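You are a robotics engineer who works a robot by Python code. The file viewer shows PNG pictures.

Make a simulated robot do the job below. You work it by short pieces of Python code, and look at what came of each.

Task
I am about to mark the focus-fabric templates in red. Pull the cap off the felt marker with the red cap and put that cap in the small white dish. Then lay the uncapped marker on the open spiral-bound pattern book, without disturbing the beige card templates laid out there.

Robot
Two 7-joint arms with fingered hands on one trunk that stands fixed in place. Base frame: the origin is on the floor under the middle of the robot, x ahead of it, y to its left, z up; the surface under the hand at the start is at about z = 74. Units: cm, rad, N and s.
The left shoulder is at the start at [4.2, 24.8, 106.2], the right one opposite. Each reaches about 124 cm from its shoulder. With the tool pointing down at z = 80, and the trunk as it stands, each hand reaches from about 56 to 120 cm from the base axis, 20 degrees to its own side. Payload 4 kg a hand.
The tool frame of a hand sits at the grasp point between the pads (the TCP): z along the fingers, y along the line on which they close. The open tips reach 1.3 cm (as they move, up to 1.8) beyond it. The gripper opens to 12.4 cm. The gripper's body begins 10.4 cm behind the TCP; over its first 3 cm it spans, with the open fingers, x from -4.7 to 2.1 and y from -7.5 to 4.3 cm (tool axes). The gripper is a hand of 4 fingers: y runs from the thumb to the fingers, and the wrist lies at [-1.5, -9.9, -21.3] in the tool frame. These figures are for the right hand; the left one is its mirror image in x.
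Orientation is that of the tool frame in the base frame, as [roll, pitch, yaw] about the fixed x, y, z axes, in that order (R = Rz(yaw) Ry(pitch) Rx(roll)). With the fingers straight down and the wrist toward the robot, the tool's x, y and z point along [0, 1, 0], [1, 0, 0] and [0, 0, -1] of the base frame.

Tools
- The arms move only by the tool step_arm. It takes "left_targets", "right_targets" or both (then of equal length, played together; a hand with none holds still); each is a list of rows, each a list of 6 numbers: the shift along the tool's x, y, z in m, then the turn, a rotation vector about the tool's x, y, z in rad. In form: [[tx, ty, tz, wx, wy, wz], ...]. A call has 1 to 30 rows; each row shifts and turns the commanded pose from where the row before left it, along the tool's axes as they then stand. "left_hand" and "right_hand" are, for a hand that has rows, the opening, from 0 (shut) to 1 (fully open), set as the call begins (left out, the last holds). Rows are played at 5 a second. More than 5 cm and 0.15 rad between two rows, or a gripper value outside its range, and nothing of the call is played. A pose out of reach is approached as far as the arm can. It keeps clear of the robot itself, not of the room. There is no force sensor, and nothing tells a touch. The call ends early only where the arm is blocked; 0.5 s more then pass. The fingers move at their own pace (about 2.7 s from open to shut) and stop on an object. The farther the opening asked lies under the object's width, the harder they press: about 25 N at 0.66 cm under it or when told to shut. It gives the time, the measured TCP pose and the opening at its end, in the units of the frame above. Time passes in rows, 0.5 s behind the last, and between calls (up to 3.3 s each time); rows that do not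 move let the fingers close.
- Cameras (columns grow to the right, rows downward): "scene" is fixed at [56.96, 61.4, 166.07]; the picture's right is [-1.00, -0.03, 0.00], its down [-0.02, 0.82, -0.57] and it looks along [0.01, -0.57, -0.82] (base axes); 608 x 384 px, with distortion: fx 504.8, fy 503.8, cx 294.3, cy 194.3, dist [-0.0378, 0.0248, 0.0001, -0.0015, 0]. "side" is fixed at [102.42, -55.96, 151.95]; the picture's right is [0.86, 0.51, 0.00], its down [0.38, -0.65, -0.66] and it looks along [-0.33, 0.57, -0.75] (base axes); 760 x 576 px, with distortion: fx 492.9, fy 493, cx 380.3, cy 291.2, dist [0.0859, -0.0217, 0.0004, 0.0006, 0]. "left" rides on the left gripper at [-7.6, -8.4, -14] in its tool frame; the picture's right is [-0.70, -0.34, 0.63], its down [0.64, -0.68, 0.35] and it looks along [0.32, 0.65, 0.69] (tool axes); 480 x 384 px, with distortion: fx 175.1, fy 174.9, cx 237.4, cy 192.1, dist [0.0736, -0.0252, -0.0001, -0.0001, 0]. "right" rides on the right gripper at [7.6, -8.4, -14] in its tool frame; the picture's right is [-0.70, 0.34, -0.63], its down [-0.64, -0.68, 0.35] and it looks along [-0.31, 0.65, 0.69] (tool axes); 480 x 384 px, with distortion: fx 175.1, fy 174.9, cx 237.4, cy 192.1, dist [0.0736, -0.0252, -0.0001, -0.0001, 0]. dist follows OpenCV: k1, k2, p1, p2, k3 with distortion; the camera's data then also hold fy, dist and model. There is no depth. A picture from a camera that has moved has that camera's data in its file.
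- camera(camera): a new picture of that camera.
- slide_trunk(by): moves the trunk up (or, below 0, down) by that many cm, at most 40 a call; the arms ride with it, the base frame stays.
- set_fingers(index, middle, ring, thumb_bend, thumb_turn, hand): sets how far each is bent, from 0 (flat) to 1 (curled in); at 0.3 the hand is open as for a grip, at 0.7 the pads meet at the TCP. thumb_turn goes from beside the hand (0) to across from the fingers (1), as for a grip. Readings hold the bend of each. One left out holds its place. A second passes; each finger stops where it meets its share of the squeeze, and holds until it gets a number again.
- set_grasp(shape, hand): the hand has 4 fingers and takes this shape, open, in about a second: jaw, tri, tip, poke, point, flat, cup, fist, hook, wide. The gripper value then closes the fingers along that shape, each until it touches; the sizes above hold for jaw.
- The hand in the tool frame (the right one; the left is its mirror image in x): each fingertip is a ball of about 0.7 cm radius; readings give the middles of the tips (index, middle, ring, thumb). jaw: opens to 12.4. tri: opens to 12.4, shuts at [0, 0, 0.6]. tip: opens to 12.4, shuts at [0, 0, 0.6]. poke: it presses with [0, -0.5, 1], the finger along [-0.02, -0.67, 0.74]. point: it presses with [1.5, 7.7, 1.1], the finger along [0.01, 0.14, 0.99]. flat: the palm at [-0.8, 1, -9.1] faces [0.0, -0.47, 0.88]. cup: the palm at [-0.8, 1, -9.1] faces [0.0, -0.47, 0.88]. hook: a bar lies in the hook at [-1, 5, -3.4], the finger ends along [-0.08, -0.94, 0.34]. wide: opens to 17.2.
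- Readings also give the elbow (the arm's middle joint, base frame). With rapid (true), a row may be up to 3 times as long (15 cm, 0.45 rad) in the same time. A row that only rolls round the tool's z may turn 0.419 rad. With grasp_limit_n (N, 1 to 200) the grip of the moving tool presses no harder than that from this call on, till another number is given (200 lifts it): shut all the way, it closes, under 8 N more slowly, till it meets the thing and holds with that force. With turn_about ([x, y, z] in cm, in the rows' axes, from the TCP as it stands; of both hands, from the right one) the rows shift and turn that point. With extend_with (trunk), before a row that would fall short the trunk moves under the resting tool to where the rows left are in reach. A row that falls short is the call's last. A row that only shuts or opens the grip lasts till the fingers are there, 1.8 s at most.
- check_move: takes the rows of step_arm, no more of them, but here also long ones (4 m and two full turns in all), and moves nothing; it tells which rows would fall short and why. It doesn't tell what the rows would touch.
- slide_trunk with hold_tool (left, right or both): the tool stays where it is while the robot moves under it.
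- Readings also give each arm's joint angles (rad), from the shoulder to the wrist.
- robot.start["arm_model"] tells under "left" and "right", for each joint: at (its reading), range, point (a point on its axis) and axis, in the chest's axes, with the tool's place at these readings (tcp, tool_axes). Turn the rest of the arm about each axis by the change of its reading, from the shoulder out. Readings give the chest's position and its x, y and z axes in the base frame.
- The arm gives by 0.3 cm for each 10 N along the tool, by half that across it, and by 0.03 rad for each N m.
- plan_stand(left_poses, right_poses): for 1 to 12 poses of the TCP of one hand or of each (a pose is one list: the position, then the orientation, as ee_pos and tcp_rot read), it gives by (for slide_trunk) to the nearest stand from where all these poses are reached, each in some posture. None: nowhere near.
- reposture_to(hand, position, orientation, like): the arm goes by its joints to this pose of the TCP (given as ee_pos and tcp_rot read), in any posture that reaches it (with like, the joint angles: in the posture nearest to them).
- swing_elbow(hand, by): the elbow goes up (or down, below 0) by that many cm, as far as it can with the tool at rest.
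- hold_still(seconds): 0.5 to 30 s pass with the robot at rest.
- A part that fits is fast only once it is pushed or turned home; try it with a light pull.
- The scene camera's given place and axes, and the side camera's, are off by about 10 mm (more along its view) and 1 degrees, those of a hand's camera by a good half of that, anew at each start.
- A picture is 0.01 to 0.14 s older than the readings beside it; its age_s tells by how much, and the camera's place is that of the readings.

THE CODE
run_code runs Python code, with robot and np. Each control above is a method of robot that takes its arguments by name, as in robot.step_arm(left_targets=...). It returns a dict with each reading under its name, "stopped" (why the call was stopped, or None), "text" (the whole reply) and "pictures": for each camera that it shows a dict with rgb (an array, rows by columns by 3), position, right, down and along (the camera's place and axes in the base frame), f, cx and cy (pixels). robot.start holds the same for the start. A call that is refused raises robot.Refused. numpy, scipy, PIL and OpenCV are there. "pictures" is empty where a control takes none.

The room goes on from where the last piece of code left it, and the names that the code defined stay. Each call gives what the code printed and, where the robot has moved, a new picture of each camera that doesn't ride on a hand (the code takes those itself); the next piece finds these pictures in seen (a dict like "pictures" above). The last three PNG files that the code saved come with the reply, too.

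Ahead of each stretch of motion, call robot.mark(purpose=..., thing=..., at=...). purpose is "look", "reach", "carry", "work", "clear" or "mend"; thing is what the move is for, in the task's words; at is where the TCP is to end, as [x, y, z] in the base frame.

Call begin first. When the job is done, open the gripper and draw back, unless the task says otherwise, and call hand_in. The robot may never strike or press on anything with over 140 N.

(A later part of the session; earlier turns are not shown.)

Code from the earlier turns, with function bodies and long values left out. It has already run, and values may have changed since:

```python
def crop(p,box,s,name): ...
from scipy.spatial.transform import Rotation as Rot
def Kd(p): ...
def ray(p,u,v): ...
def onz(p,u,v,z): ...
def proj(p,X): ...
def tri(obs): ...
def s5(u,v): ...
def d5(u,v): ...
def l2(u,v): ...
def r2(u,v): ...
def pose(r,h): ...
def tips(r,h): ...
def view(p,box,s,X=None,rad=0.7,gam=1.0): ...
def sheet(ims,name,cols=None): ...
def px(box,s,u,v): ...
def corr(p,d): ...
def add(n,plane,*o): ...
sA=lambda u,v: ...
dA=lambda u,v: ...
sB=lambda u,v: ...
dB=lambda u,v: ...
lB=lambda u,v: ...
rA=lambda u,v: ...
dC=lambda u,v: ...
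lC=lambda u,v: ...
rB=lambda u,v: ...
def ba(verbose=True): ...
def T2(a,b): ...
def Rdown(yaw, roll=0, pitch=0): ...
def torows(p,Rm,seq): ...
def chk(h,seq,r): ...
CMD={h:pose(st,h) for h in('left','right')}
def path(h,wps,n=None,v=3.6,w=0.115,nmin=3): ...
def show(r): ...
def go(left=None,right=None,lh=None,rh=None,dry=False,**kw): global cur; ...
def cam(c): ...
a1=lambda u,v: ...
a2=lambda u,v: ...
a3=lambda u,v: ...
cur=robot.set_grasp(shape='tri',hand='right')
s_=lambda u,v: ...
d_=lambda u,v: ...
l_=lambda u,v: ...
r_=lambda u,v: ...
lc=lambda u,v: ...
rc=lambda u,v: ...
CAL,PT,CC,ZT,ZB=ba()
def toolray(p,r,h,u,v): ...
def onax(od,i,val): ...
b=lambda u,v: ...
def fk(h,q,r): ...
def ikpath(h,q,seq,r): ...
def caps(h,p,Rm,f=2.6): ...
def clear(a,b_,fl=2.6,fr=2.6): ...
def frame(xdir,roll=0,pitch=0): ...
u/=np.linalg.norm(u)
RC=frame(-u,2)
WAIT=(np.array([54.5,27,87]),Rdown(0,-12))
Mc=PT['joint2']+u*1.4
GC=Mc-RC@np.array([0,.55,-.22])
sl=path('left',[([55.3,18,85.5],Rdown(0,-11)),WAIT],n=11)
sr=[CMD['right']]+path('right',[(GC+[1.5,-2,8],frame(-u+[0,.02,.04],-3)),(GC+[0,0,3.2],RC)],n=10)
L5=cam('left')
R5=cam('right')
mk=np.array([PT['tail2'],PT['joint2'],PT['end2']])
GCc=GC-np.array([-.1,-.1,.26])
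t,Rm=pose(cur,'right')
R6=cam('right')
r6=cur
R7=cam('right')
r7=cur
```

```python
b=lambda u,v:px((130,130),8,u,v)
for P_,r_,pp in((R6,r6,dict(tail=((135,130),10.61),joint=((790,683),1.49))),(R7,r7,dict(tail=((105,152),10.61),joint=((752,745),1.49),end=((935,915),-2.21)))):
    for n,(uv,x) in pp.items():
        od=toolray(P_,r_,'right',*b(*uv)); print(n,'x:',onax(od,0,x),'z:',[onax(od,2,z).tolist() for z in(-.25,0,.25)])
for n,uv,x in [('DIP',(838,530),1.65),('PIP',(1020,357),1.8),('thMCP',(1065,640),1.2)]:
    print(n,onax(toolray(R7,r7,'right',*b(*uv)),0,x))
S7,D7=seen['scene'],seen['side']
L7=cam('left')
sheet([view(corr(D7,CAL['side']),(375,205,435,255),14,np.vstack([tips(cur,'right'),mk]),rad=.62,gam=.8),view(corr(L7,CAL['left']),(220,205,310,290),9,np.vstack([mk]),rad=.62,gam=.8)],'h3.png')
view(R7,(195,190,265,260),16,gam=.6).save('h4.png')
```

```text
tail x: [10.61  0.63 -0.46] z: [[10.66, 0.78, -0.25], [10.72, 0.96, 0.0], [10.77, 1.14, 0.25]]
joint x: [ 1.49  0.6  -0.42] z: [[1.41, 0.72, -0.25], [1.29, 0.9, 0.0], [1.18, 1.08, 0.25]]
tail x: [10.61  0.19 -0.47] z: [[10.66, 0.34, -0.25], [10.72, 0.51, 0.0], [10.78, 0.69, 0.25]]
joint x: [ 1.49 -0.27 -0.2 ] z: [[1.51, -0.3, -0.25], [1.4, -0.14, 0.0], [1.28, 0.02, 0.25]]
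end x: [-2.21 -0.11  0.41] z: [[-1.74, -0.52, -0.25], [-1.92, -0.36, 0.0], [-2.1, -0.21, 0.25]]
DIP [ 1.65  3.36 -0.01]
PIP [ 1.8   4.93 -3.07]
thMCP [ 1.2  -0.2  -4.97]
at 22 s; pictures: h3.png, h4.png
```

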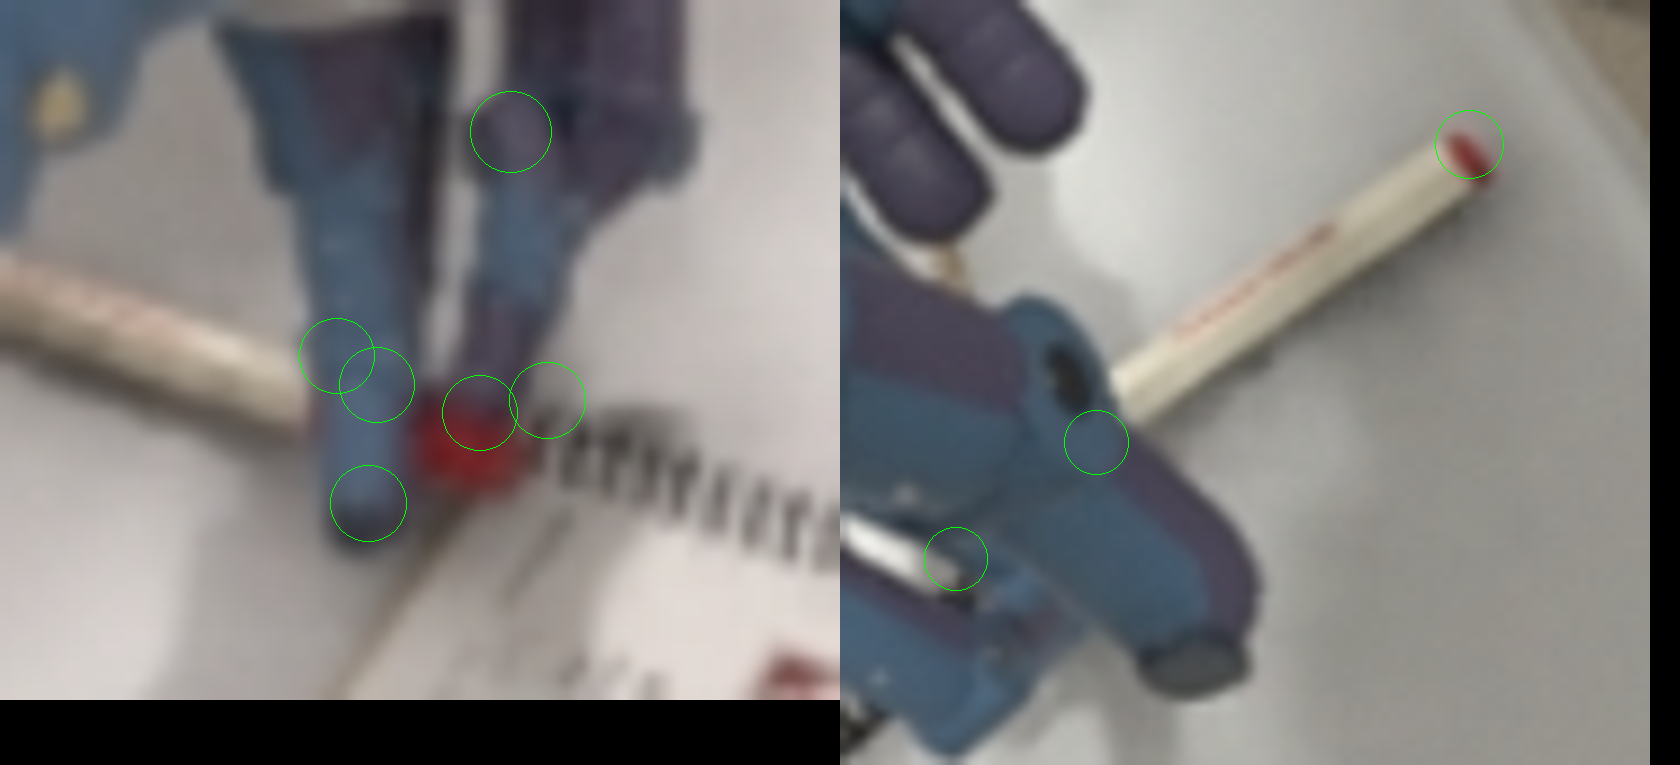

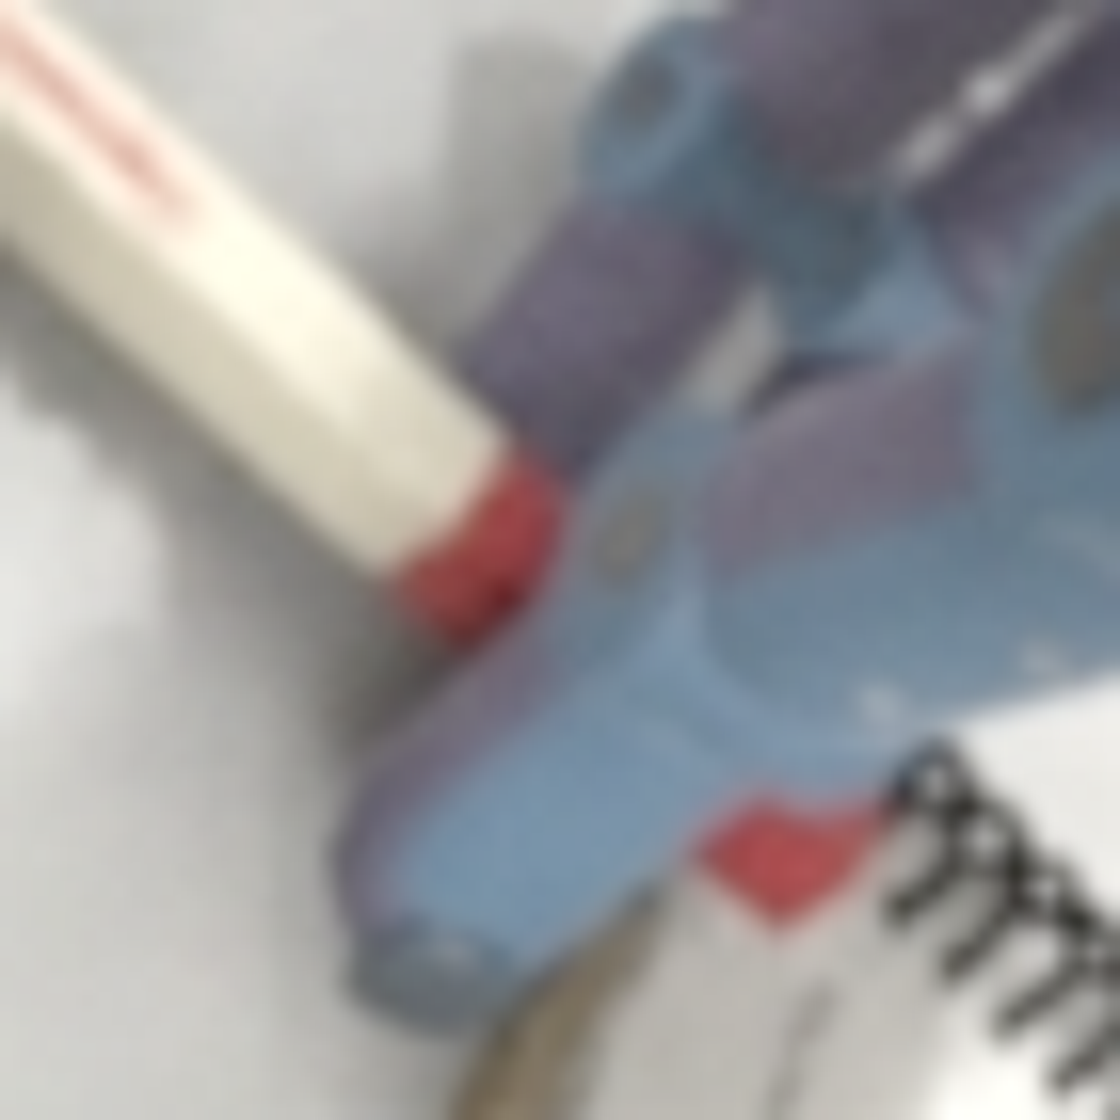

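```python
def plane(p,uv1,uv2):
    o,a=ray(p,*uv1);_,b_=ray(p,*uv2); n=np.cross(a,b_); return o,n/np.linalg.norm(n)
def axis_in(planes,r,h,xs):
    t,Rm=pose(r,h); out=[]
    for x in xs:
        A=[];bb=[]
        for o,n in planes:
            nn=Rm.T@n; oo=Rm.T@(o-t); A.append(nn[1:]); bb.append(nn@oo-nn[0]*x)
        out.append(np.r_[x,np.linalg.lstsq(np.array(A),np.array(bb),rcond=None)[0]])
    return np.array(out).round(2)
pR=plane(corr(R7,CAL['right']),b(105,152),b(752,745)); pL=plane(corr(L7,CAL['left']),px((220,205),9,628,160),px((220,205),9,285,398))
print(axis_in([pR,pL],r7,'right',[10.6,1.5,0,-2.2]))
pR=plane(corr(R6,CAL['right']),b(135,130),b(790,683)); pL=plane(corr(L5,CAL['left']),px((130,130),7,1118,645),px((130,130),7,858,850))
print(axis_in([pR,pL],r6,'right',[10.6,1.5,0,-2.2]))
od=toolray(R7,r7,'right',*px((195,190),16,630,540)); print('IP',[onax(od,0,x).tolist() for x in (.6,.8,1.,1.2)])
od=toolray(R7,r7,'right',*px((195,190),16,440,900)); print('tip',onax(od,0,0))
od=toolray(R7,r7,'right',*px((195,190),16,645,90)); print('DIP',[onax(od,0,x).tolist() for x in (1.6,1.8,2.0)])
for v in ((340,350),(300,350),(415,330)): 
    od=toolray(D7,r7,'right',0,0) if False else None
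view(corr(S7,CAL['scene']),(235,255,305,305),16,np.vstack([tips(cur,'right'),mk]),rad=.62,gam=.7).save('h5.png')
view(L7,(170,215,290,310),11,gam=.6).save('h6.png')
```

```text
[[10.6   0.58  0.12]
 [ 1.5  -0.08  0.08]
 [ 0.   -0.19  0.07]
 [-2.2  -0.35  0.06]]
[[10.6   0.71 -0.34]
 [ 1.5   0.67 -0.32]
 [ 0.    0.67 -0.32]
 [-2.2   0.66 -0.31]]
IP [[0.6, 0.23, -0.49], [0.8, -0.02, -0.86], [1.0, -0.28, -1.23], [1.2, -0.54, -1.6]]
tip [ 0.   -1.6   1.02]
DIP [[1.6, 3.54, 0.05], [1.8, 3.13, -0.4], [2.0, 2.72, -0.85]]
at 22 s; pictures: h5.png, h6.png
```

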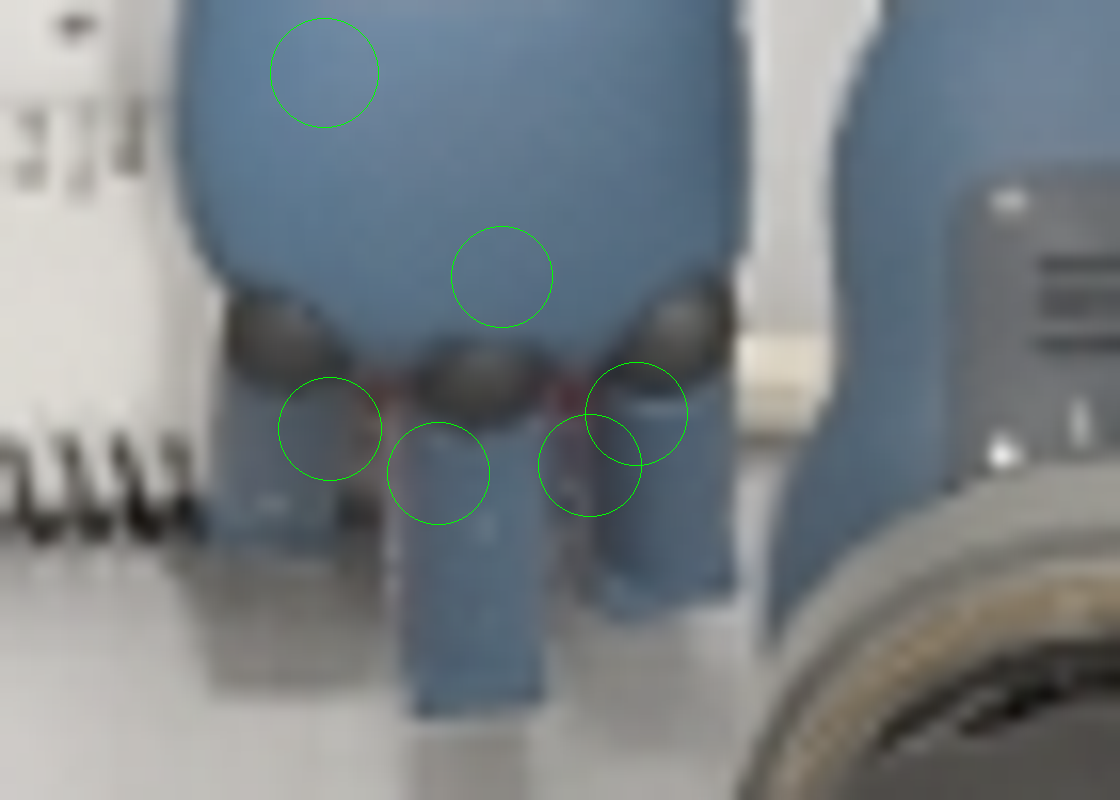

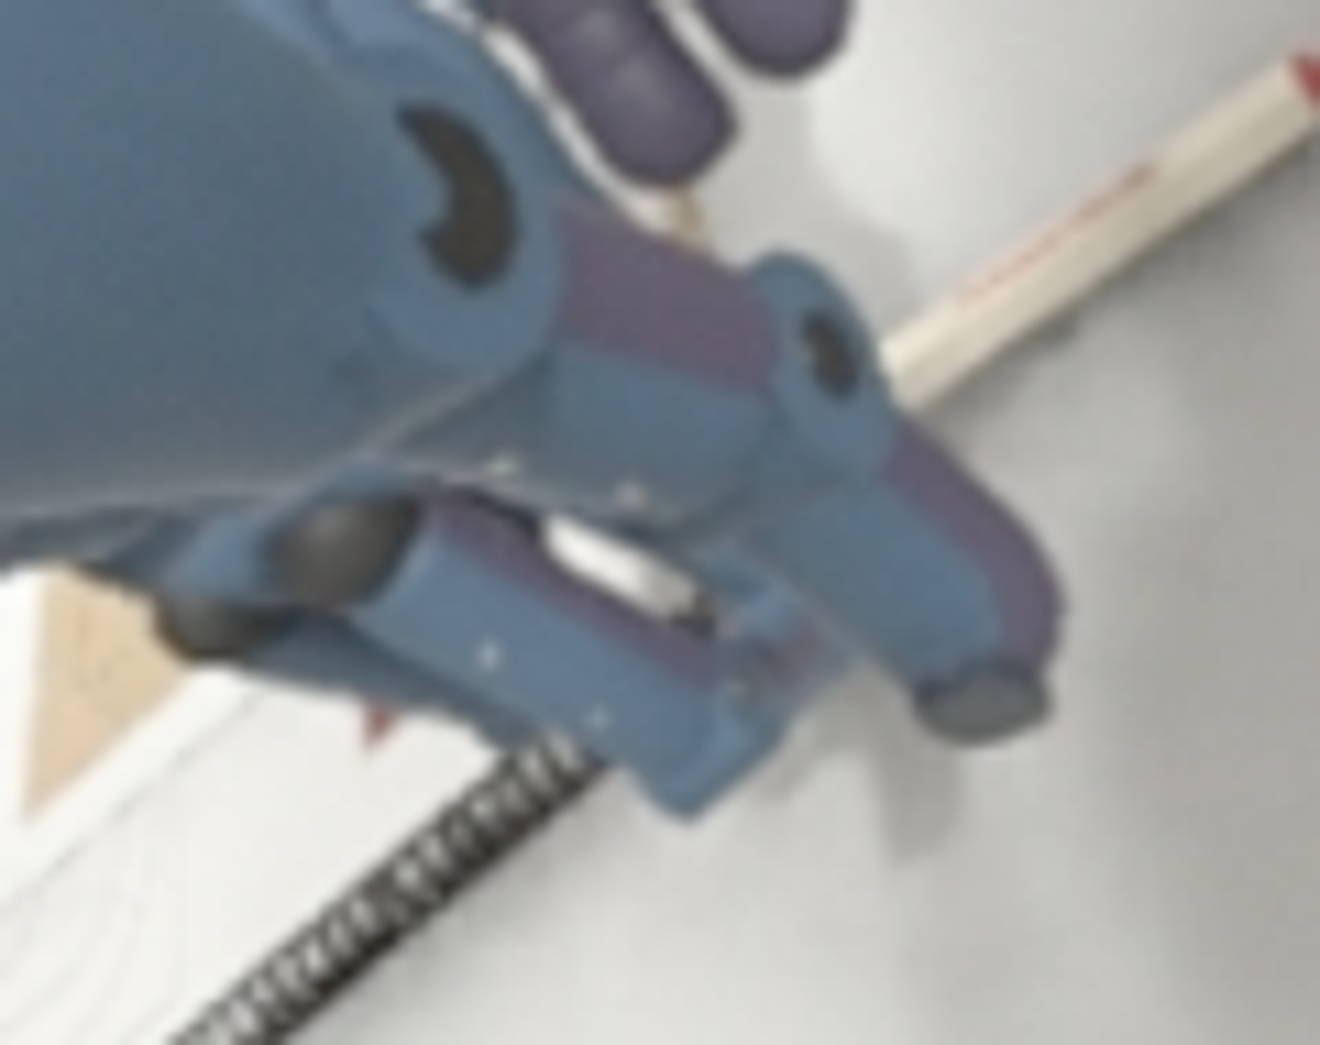

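```python
robot.mark(purpose='carry',thing='felt marker, up to where the left hand takes its barrel',at=[68,18.5,81])
go(right=path('right',[(GCc+[0.15,0,1.6],RC)],n=4))
R8=cam('right');r8=cur
sheet([view(R7,(130,130,270,270),6,gam=.8),view(R8,(130,130,270,270),6,gam=.8)],'i1.png')
```

```text
right 4 rows; max 0.005 0.0
t 23.5 stopped None
left [54.67 26.86 87.2 ] [2.937, 0.0, 0.004] err [ 0.17 -0.14  0.2 ] [ 0.005  0.001 -0.004] gap 3.77 tri [0.58, 0.58, 0.95, 0.58, 1.0] 
  tips [[-0.91, 2.62, 0.44], [0.9, 2.46, 0.57], [2.39, -0.98, -6.71], [-0.02, -2.77, 0.73]] 
  q [0.688, 0.902, -0.23, 2.159, 1.833, -1.538, -0.642] elbow [24.13, 64.95, 79.76]
right [63.55 19.59 77.12] [-3.107, 0.099, -3.03] err [-0.08  0.05  0.26] [-0.    -0.002  0.001] gap 0.8 tri [0.68, 0.69, 1.0, 0.66, 1.0] 
  tips [[0.95, 0.92, 0.49], [-0.84, 0.85, 0.47], [-2.49, -0.73, -7.91], [0.16, -1.5, 0.7]] 
  q [1.244, 0.234, -1.143, 1.77, 1.251, -1.319, -0.354] elbow [50.08, -33.79, 83.72]
at 24 s; pictures: scene, side, i1.png
```

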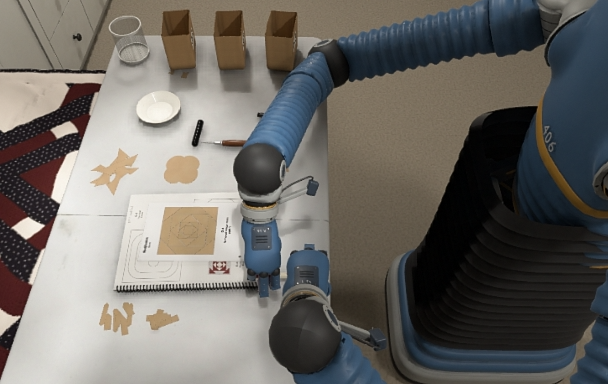

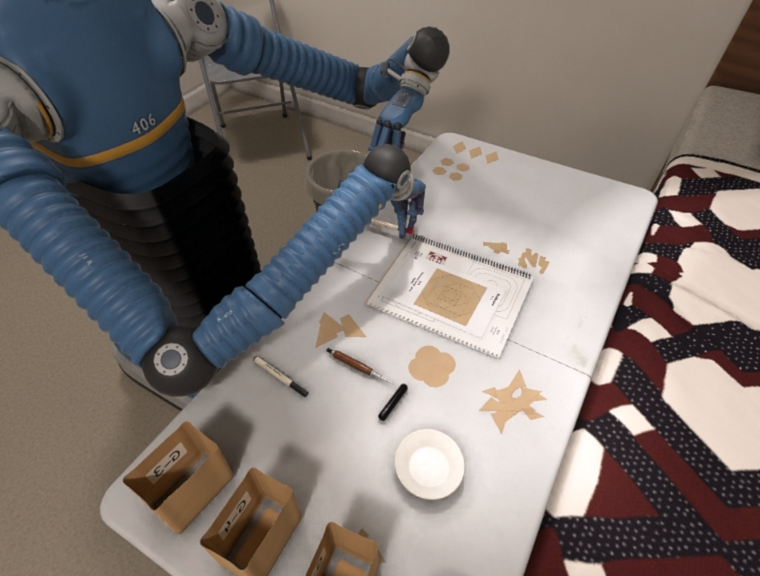

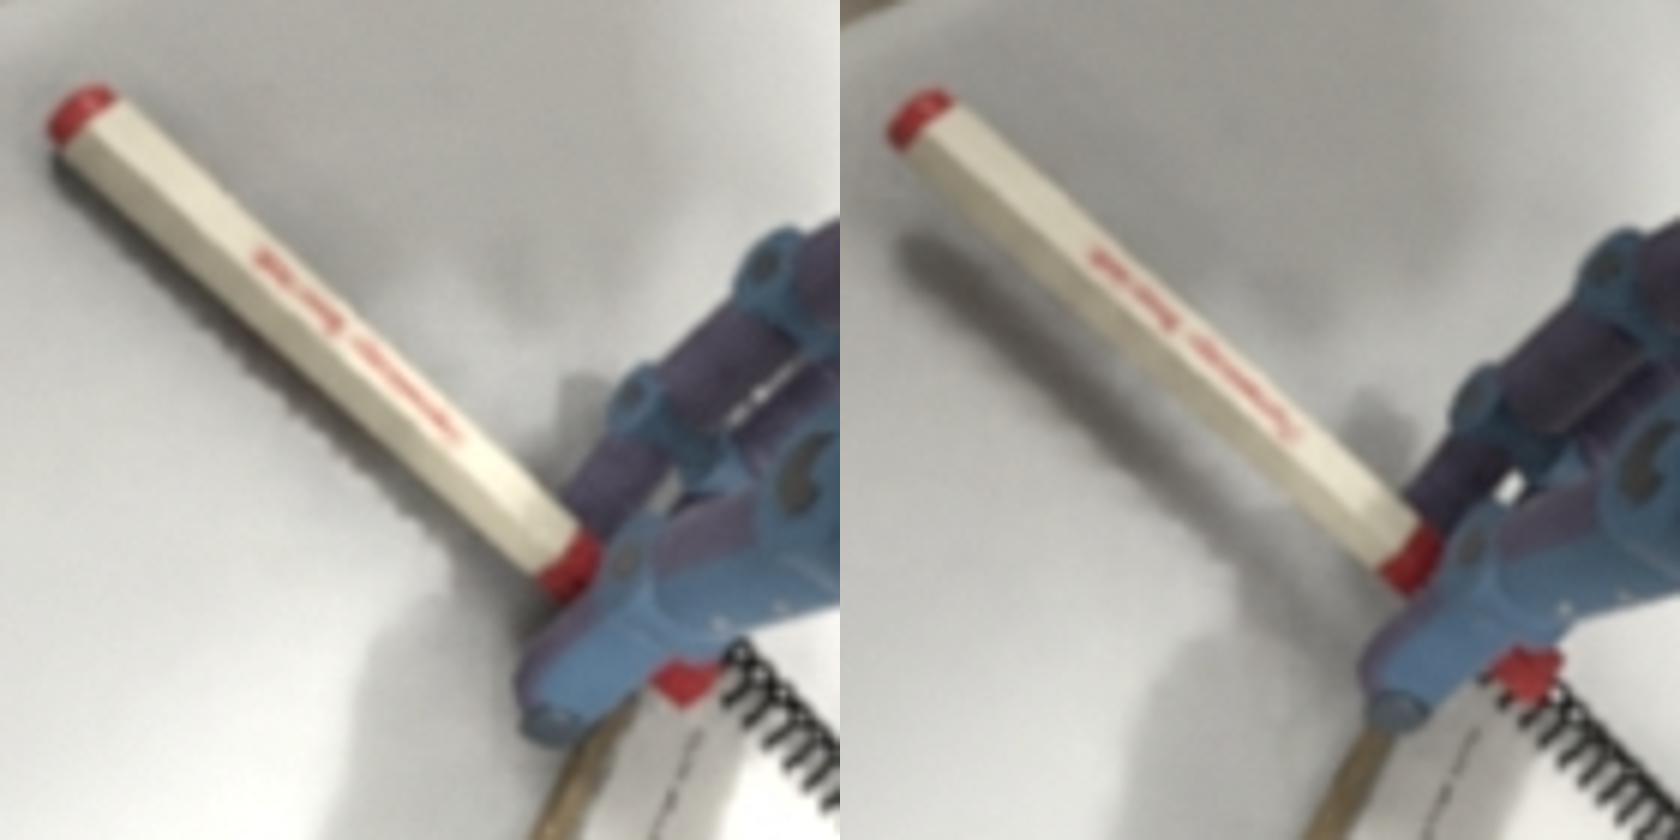

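```python
o=robot.camera(camera='right'); print(o['text']); R9=o['pictures']['right']
o=robot.hold_still(seconds=1.0); cur=o; show(o)
R10=cam('right'); L10=cam('left'); r10=cur
sheet([view(R8,(130,130,270,270),6,gam=.8),view(R10,(130,130,270,270),6,gam=.8)],'i2.png')
view(L10,(170,195,310,310),9,gam=.8).save('i3.png')
```

```text
taken
t 24.5 stopped None
left [54.67 26.86 87.2 ] [2.937, 0.0, 0.004] err [ 0.17 -0.14  0.2 ] [ 0.005  0.001 -0.004] gap 3.77 tri [0.58, 0.58, 0.95, 0.58, 1.0] 
  tips [[-0.91, 2.62, 0.44], [0.9, 2.46, 0.57], [2.39, -0.98, -6.71], [-0.02, -2.77, 0.73]] 
  q [0.688, 0.902, -0.23, 2.159, 1.833, -1.536, -0.642] elbow [24.13, 64.95, 79.76]
right [63.55 19.6  77.11] [-3.107, 0.099, -3.03] err [-0.08  0.06  0.25] [-0.    -0.002  0.001] gap 0.8 tri [0.68, 0.69, 1.0, 0.66, 1.0] 
  tips [[0.95, 0.92, 0.49], [-0.84, 0.85, 0.47], [-2.49, -0.73, -7.91], [0.16, -1.5, 0.7]] 
  q [1.244, 0.234, -1.143, 1.77, 1.251, -1.319, -0.354] elbow [50.08, -33.79, 83.72]
at 25 s; pictures: scene, side, i2.png, i3.png
```

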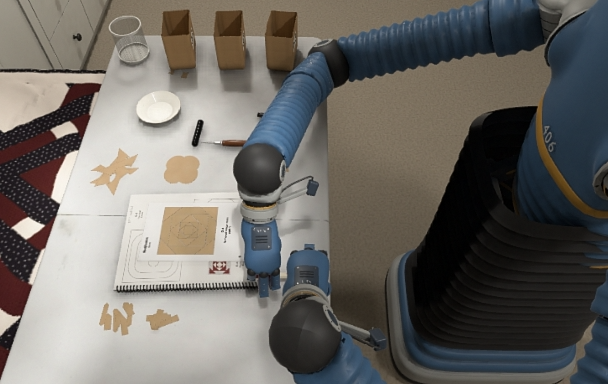

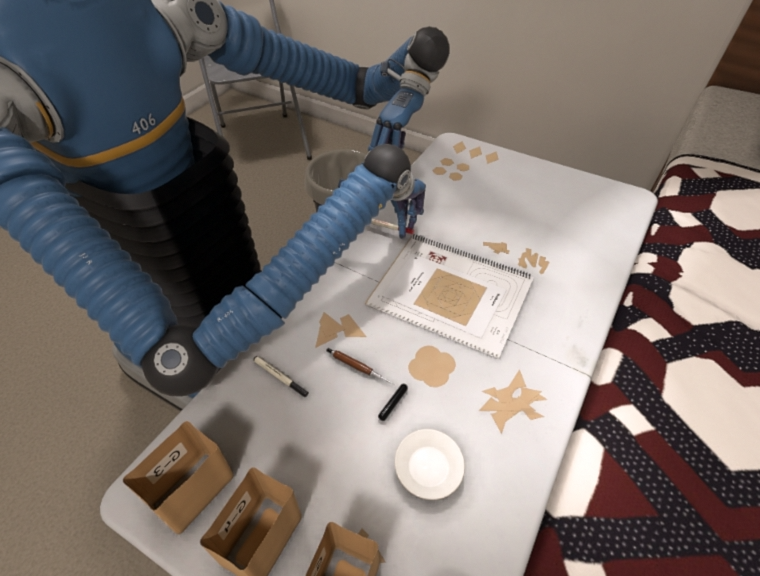

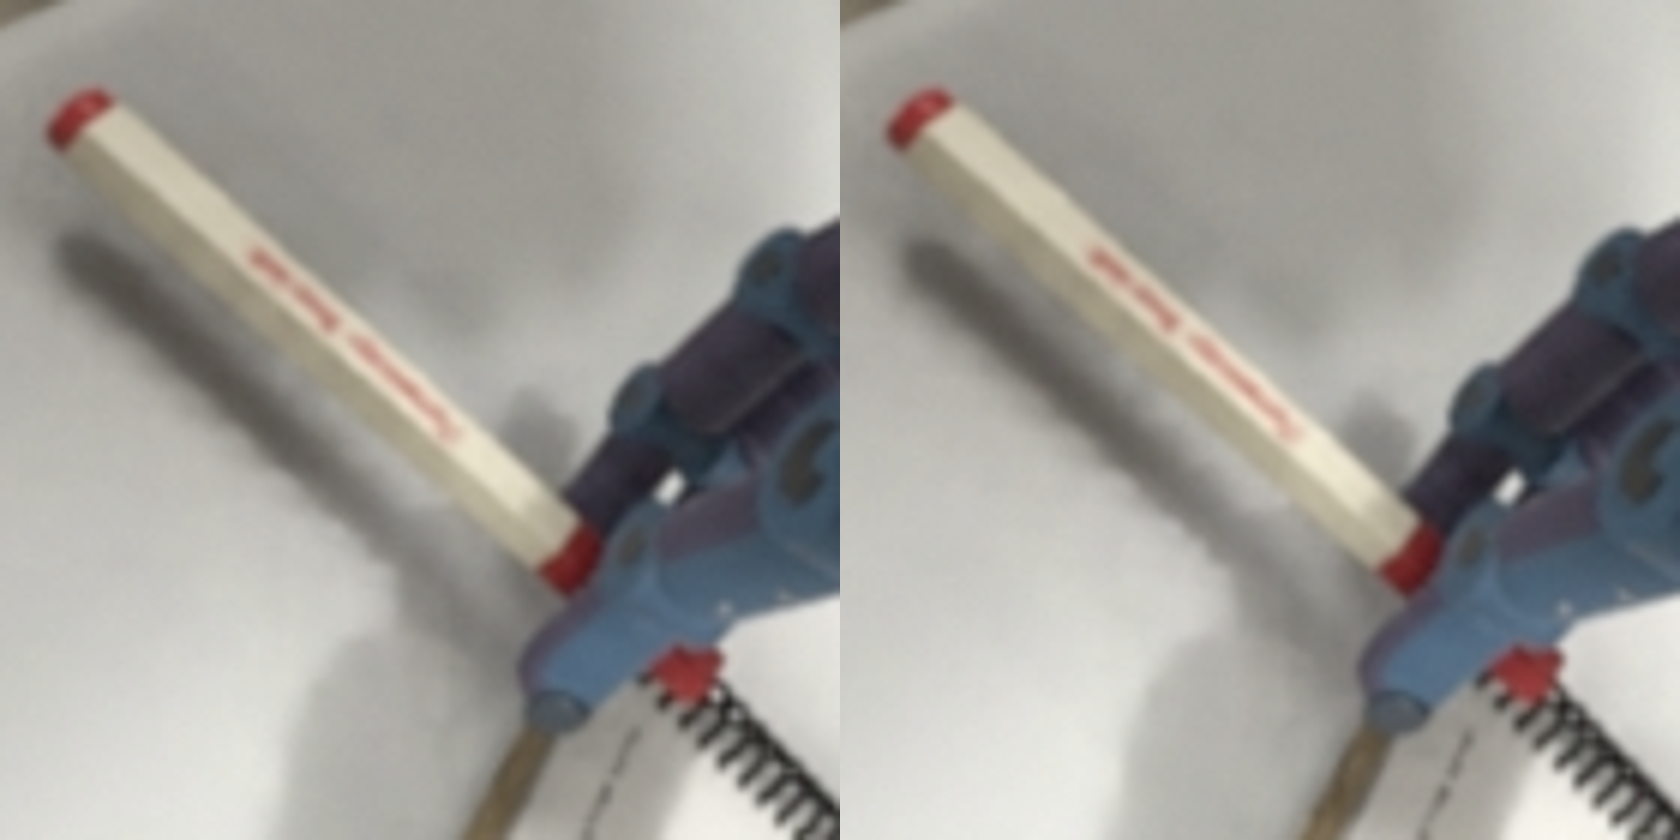

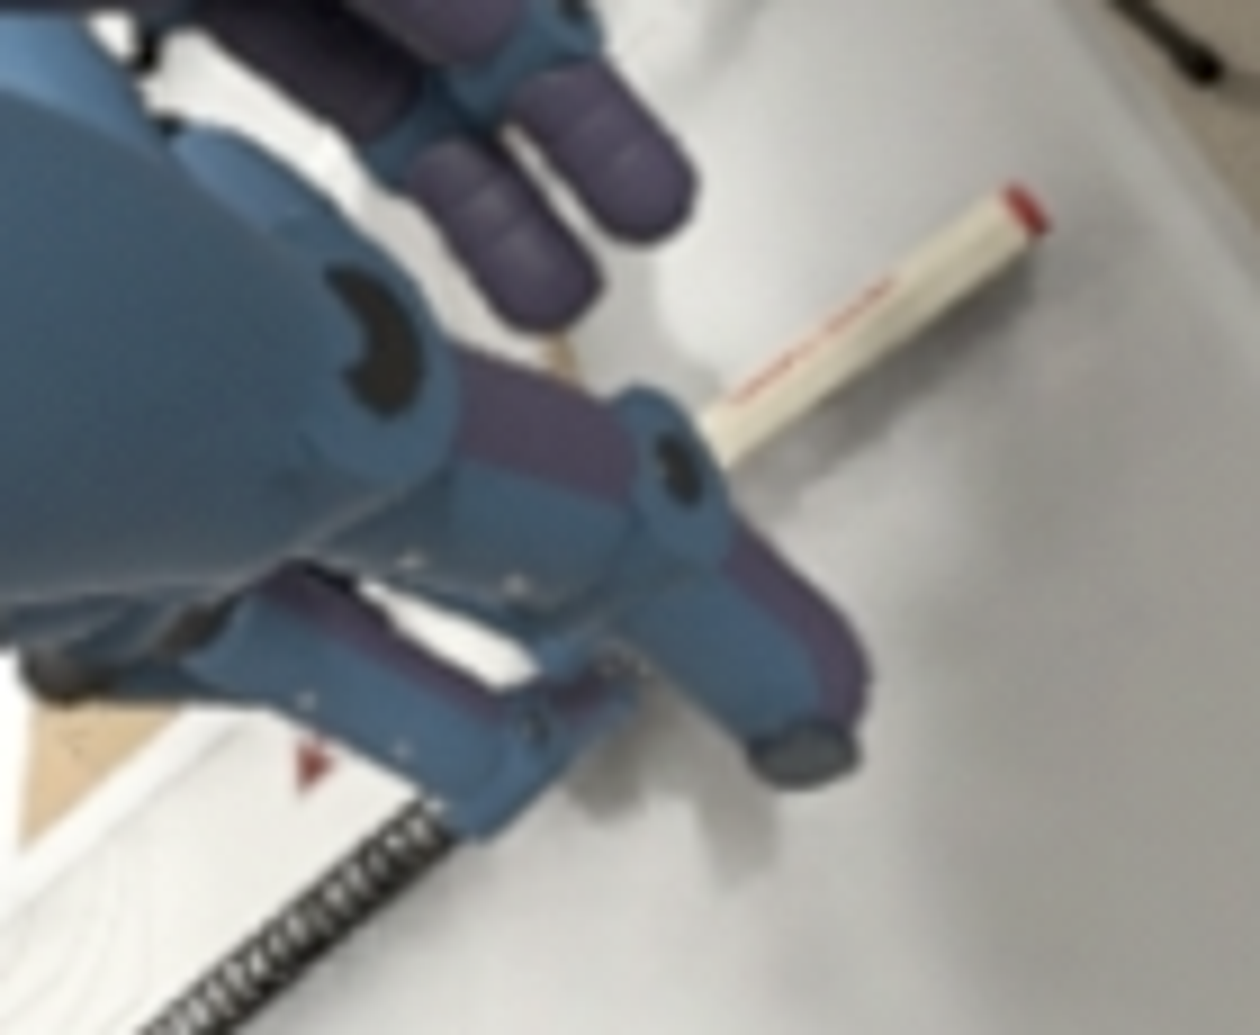

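```python
def fitline(p,uv0,uv1,half,f,n=14,lo=.12,hi=.88,dbg=None):
    # centre line from the two strongest outer edges across the barrel
    from scipy.ndimage import map_coordinates,gaussian_filter
    a=p['rgb'].astype(float); g=f(a); uv0,uv1=np.array(uv0),np.array(uv1); d=uv1-uv0; nrm=np.array([-d[1],d[0]])/np.linalg.norm(d)
    s=np.arange(-half,half+.01,.1); out=[]
    for t in np.linspace(lo,hi,n):
        c=uv0+d*t; pr=np.mean([map_coordinates(g,((c+k*d/np.linalg.norm(d))[:,None]+nrm[:,None]*s)[::-1],order=3) for k in(-1,0,1)],0)
        bg=(pr[:8].mean()+pr[-8:].mean())/2; top=np.percentile(pr,75); m=np.where(pr>bg+.45*(top-bg))[0]
        out.append((t,(s[m[0]]+s[m[-1]])/2,s[m[-1]]-s[m[0]]))
    out=np.array(out); k=np.polyfit(out[:,0],out[:,1],1)
    if dbg: print(out[:,1].round(2),out[:,2].round(1))
    return uv0+nrm*k[1],uv1+nrm*(k[0]+k[1])
yel=lambda a:(a[...,0]+a[...,1])/2-a[...,2]
b6=lambda u,v:px((130,130),6,u,v)
eR=fitline(R10,b6(80,118),b6(570,557),11,yel,dbg=1); eL=fitline(L10,px((170,195),9,1026,208),px((170,195),9,715,440),7,yel,dbg=1)
print(eR,eL)
pR=plane(corr(R10,CAL['right']),*eR); pL=plane(corr(L10,CAL['left']),*eL)
AX=axis_in([pR,pL],r10,'right',[10.6,1.5,0,-2.2]); print(AX)
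for n,uv in(('tail',b6(80,118)),('joint',b6(570,557))):
    od=toolray(R10,r10,'right',*uv); print(n,[onax(od,2,z).tolist() for z in(-.25,0,.25,.5)])
print(tri([(corr(R10,CAL['right']),*b6(80,118)),(corr(L10,CAL['left']),*px((170,195),9,1026,208))]))
```

```text
[-0.05  0.05 -0.25 -0.   -0.05 -0.1  -0.15 -0.15 -0.2  -0.2  -0.1  -0.1
 -0.05 -0.05] [13.5 13.5 13.1 13.6 12.9 13.2 12.9 12.9 12.6 12.6 12.2 12.6 12.3 12.1]
[ 0.05 -0.    0.1   0.15  0.05  0.2   0.15  0.2   0.25  0.25  0.25  0.2
  0.15  0.1 ] [7.5 7.6 7.8 7.7 7.5 7.8 7.7 7.6 7.7 7.5 7.3 7.4 7.3 7.4]
(array([142.96458063, 149.19651972]), array([224.66887606, 222.32118617])) (array([283.52318608, 217.62327483]), array([248.85298863, 243.24737317]))
[[ 1.06e+01  2.70e-01  1.00e-02]
 [ 1.50e+00 -2.20e-01  4.00e-02]
 [ 0.00e+00 -3.00e-01  4.00e-02]
 [-2.20e+00 -4.10e-01  5.00e-02]]
tail [[10.59, 0.09, -0.25], [10.64, 0.26, 0.0], [10.7, 0.43, 0.25], [10.76, 0.61, 0.5]]
joint [[1.41, -0.43, -0.25], [1.29, -0.27, -0.0], [1.17, -0.1, 0.25], [1.06, 0.06, 0.5]]
(array([53.05, 18.7 , 76.05]), [0.06, 0.06])
at 25 s; pictures: none, as the robot has not moved
```

```python
u2=np.array([np.cos(np.radians(2)),np.sin(np.radians(2)),0])
RH=frame(-u2,-10)@Rot.from_euler('z',-np.arctan(.054)).as_matrix()
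HR=np.array([68.5,18.3,81])
def mpt(x,p,Rm): return p+Rm@np.array([x,-.3+.054*x,.04])
eRr=np.array([-.08,0,.25]); eLl=np.array([.12,-.05,.2])
RL=frame(u2,-5); BM=mpt(7.3,HR+eRr,RH); GL=BM-RL@np.array([0,-.2,.03]); print(BM,GL,clear((GL,RL),(HR,RH),2.6,.95))
sr=path('right',[(GCc+[1.2,-.2,4],frame(-u+[0,.02,.04],-3)),(HR,RH)],n=10)
sl=path('left',[(GL-eLl-RL[:,2]*3.2,RL)],n=10)
print([clear(a,b_,2.6,.95) for a,b_ in zip(sl,sr)])
print([round(float(tips_[2]-mpt(8,*b_)[2]),1) for tips_,b_ in zip([a[0] for a in sl],sr)])
go(left=sl,right=sr,dry=True)
```

```text
[61.14003775 17.75753594 81.15858902] [61.14689983 17.56103145 81.20590601] (0.4, 4, 2)
[(3.7, 9, 2), (3.2, 11, 2), (1.8, 11, 2), (0.6, 11, 2), (0.1, 11, 2), (0.1, 11, 2), (0.3, 11, 2), (0.6, 11, 2), (0.7, 4, 2), (0.8, 4, 2)]
[10.7, 9.8, 8.6, 7.4, 6.4, 5.4, 4.6, 3.8, 3.4, 3.3]
left 10 rows; max 0.015 0.017
right 10 rows; max 0.011 0.031
every row is in reach
left fingertips at the last pose, as now bent (base frame): [[60.2, 15.2, 84.1], [62.0, 15.4, 84.1], [63.4, 19.5, 90.9], [60.9, 20.5, 83.4]]
right fingertips at the last pose, as now bent (base frame): [[67.5, 19.1, 80.8], [69.3, 19.3, 80.8], [71.0, 16.4, 88.9], [68.5, 16.9, 80.2]]
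at 25 s; pictures: scene, side
```

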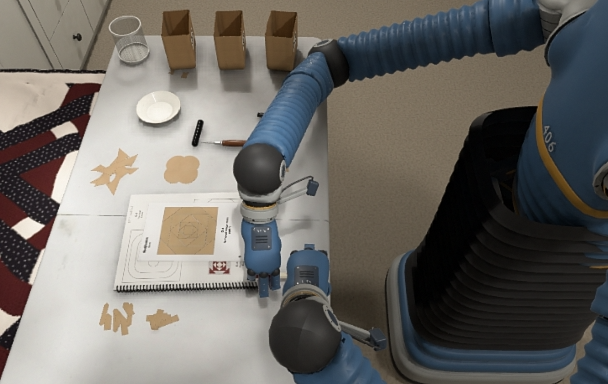

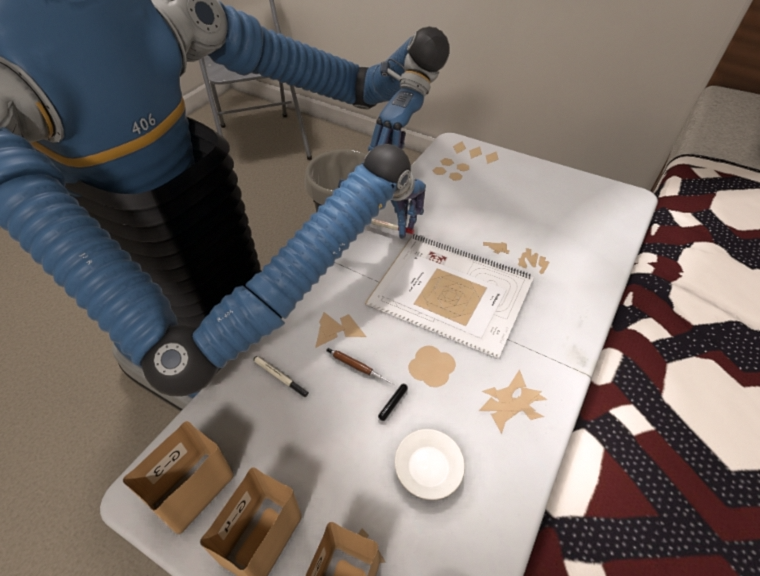

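```python
def armclear(h,o):
    # least distance of upper arm and forearm to table and boxes
    res=[]
    for q,pts in o:
        S=np.vstack([pts[1]+(pts[3]-pts[1])*t for t in np.linspace(.3,1,10)]+[pts[3]+(pts[5]-pts[3])*t for t in np.linspace(0,1,14)])
        def db(lo,hi): return np.linalg.norm(np.maximum(np.maximum(np.array(lo)-S,S-np.array(hi)),0),axis=1).min()
        res.append((db([50.8,-57,70],[112,66,74.05]),db([59.5,-53,74],[106,-41,85.5])))
    return (np.min(res,0)-6).round(1)
for rr,rl,xg,HRt in [(-18,-15,7.7,[68.5,18.3,81.5]),(-22,-18,7.7,[68.5,18.3,82]),(-15,-25,7.7,[68.5,18.3,81.5]),(-20,-25,7.7,[68.5,18.3,82])]:
    HR=np.array(HRt);RH=frame(-u2,rr)@Rot.from_euler('z',-np.arctan(.054)).as_matrix()
    RL=frame(u2,rl); BM=mpt(xg,HR+eRr,RH); GL=BM-RL@np.array([0,-.2,.03])
    sr=path('right',[(GCc+[1.5,-.2,4],frame(-u+[0,.02,.05],-6)),(HR,RH)],n=10)+[(HR,RH)]
    sl=[CMD['left']]+path('left',[(GL-eLl-RL[:,2]*3.2,RL)],n=10)
    oR=ikpath('right',cur['right_joint angles'],sr,cur);oL=ikpath('left',cur['left_joint angles'],sl+[(GL,RL)],cur)
    print(rr,rl,clear((GL,RL),(HR,RH),2.6,.95),min(clear(a,b_,2.6,.95) for a,b_ in zip(sl,sr)),oR[-1][1][3].round(1),armclear('right',oR),oL[-1][1][3].round(1),armclear('left',oL))
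```

```text
-18 -15 (0.5, 4, 2) (1.0, 11, 2) [ 48.2 -35.6  80.2] [0.7 5.8] [29.3 58.  74.7] [ 7.7 69.1]
-22 -18 (0.4, 4, 2) (1.0, 11, 2) [ 47.4 -36.   79. ] [0.1 5.8] [28.7 57.9 74.2] [ 7.6 69.9]
-15 -25 (0.4, 4, 2) (1.0, 11, 2) [ 48.9 -35.2  81.3] [1.5 5.8] [26.6 57.4 72.1] [ 6.5 71.5]
-20 -25 (0.6, 4, 2) (1.2, 11, 2) [ 47.8 -35.8  79.7] [0.4 5.8] [26.8 57.5 72.3] [ 6.6 71.5]
at 25 s; pictures: none, as the robot has not moved
```

```python
HR=np.array([68.5,18.3,81.5]);RH=frame(-u2,-8)@Rot.from_euler('z',-np.arctan(.054)).as_matrix()
RL=frame(u2,-8,7); BM=mpt(7.6,HR+eRr,RH); GL=BM-RL@np.array([0,-.2,.03])
sr=path('right',[(GCc+[1.5,-.2,4],frame(-u+[0,.02,.05],-2)),(HR,RH)],n=10)+[(HR,RH)]
sl=[CMD['left']]+path('left',[(GL-eLl-RL[:,2]*3.2,RL)],n=10)
oR=ikpath('right',cur['right_joint angles'],sr,cur)
c1,c2=clear((GL,RL),(HR,RH),2.6,.95),min(clear(a,b_,2.6,.95) for a,b_ in zip(sl,sr))
print(c1,c2,armclear('right',oR))
assert c1[0]>1.2 and c2[0]>1.2
robot.mark(purpose='reach',thing="felt marker's barrel",at=GL.round(1).tolist())
go(left=sl,right=sr)
R11=cam('right'); L11=cam('left'); r11=cur
t,Rm=pose(cur,'right'); mk=np.array([mpt(x,t,Rm) for x in(10.64,1.3,-2.3)])
view(corr(R11,CAL['right']),(110,110,280,280),7,mk,gam=.8).save('j1.png')
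view(corr(L11,CAL['left']),(170,170,330,320),8,mk,gam=.8).save('j2.png')
```

```text
(1.9, 4, 2) (2.0, 11, 2) [3.5 5.5]
left 11 rows; max 0.015 0.02
right 11 rows; max 0.01 0.029
t 27.2 stopped None
left [60.3  18.11 84.91] [3.0, -0.117, 0.055] err [-0.02  0.08  0.24] [-0.001 -0.004 -0.004] gap 3.77 tri [0.58, 0.58, 0.95, 0.58, 1.0] 
  tips [[-0.91, 2.62, 0.44], [0.9, 2.46, 0.57], [2.39, -0.98, -6.71], [-0.02, -2.77, 0.73]] 
  q [0.824, 0.75, -0.431, 2.143, 1.539, -1.489, -0.565] elbow [31.21, 58.91, 77.55]
right [68.34 18.22 81.58] [3.002, 0.004, -3.052] err [-0.16 -0.08  0.08] [-0.     0.004 -0.001] gap 0.86 tri [0.69, 0.69, 1.0, 0.65, 1.0] 
  tips [[0.95, 0.92, 0.49], [-0.84, 0.85, 0.47], [-2.49, -0.73, -7.91], [-0.02, -1.53, 0.75]] 
  q [1.236, 0.246, -1.016, 1.66, 1.438, -1.279, -0.468] elbow [50.43, -34.54, 83.95]
at 27 s; pictures: scene, side, j1.png, j2.png
```

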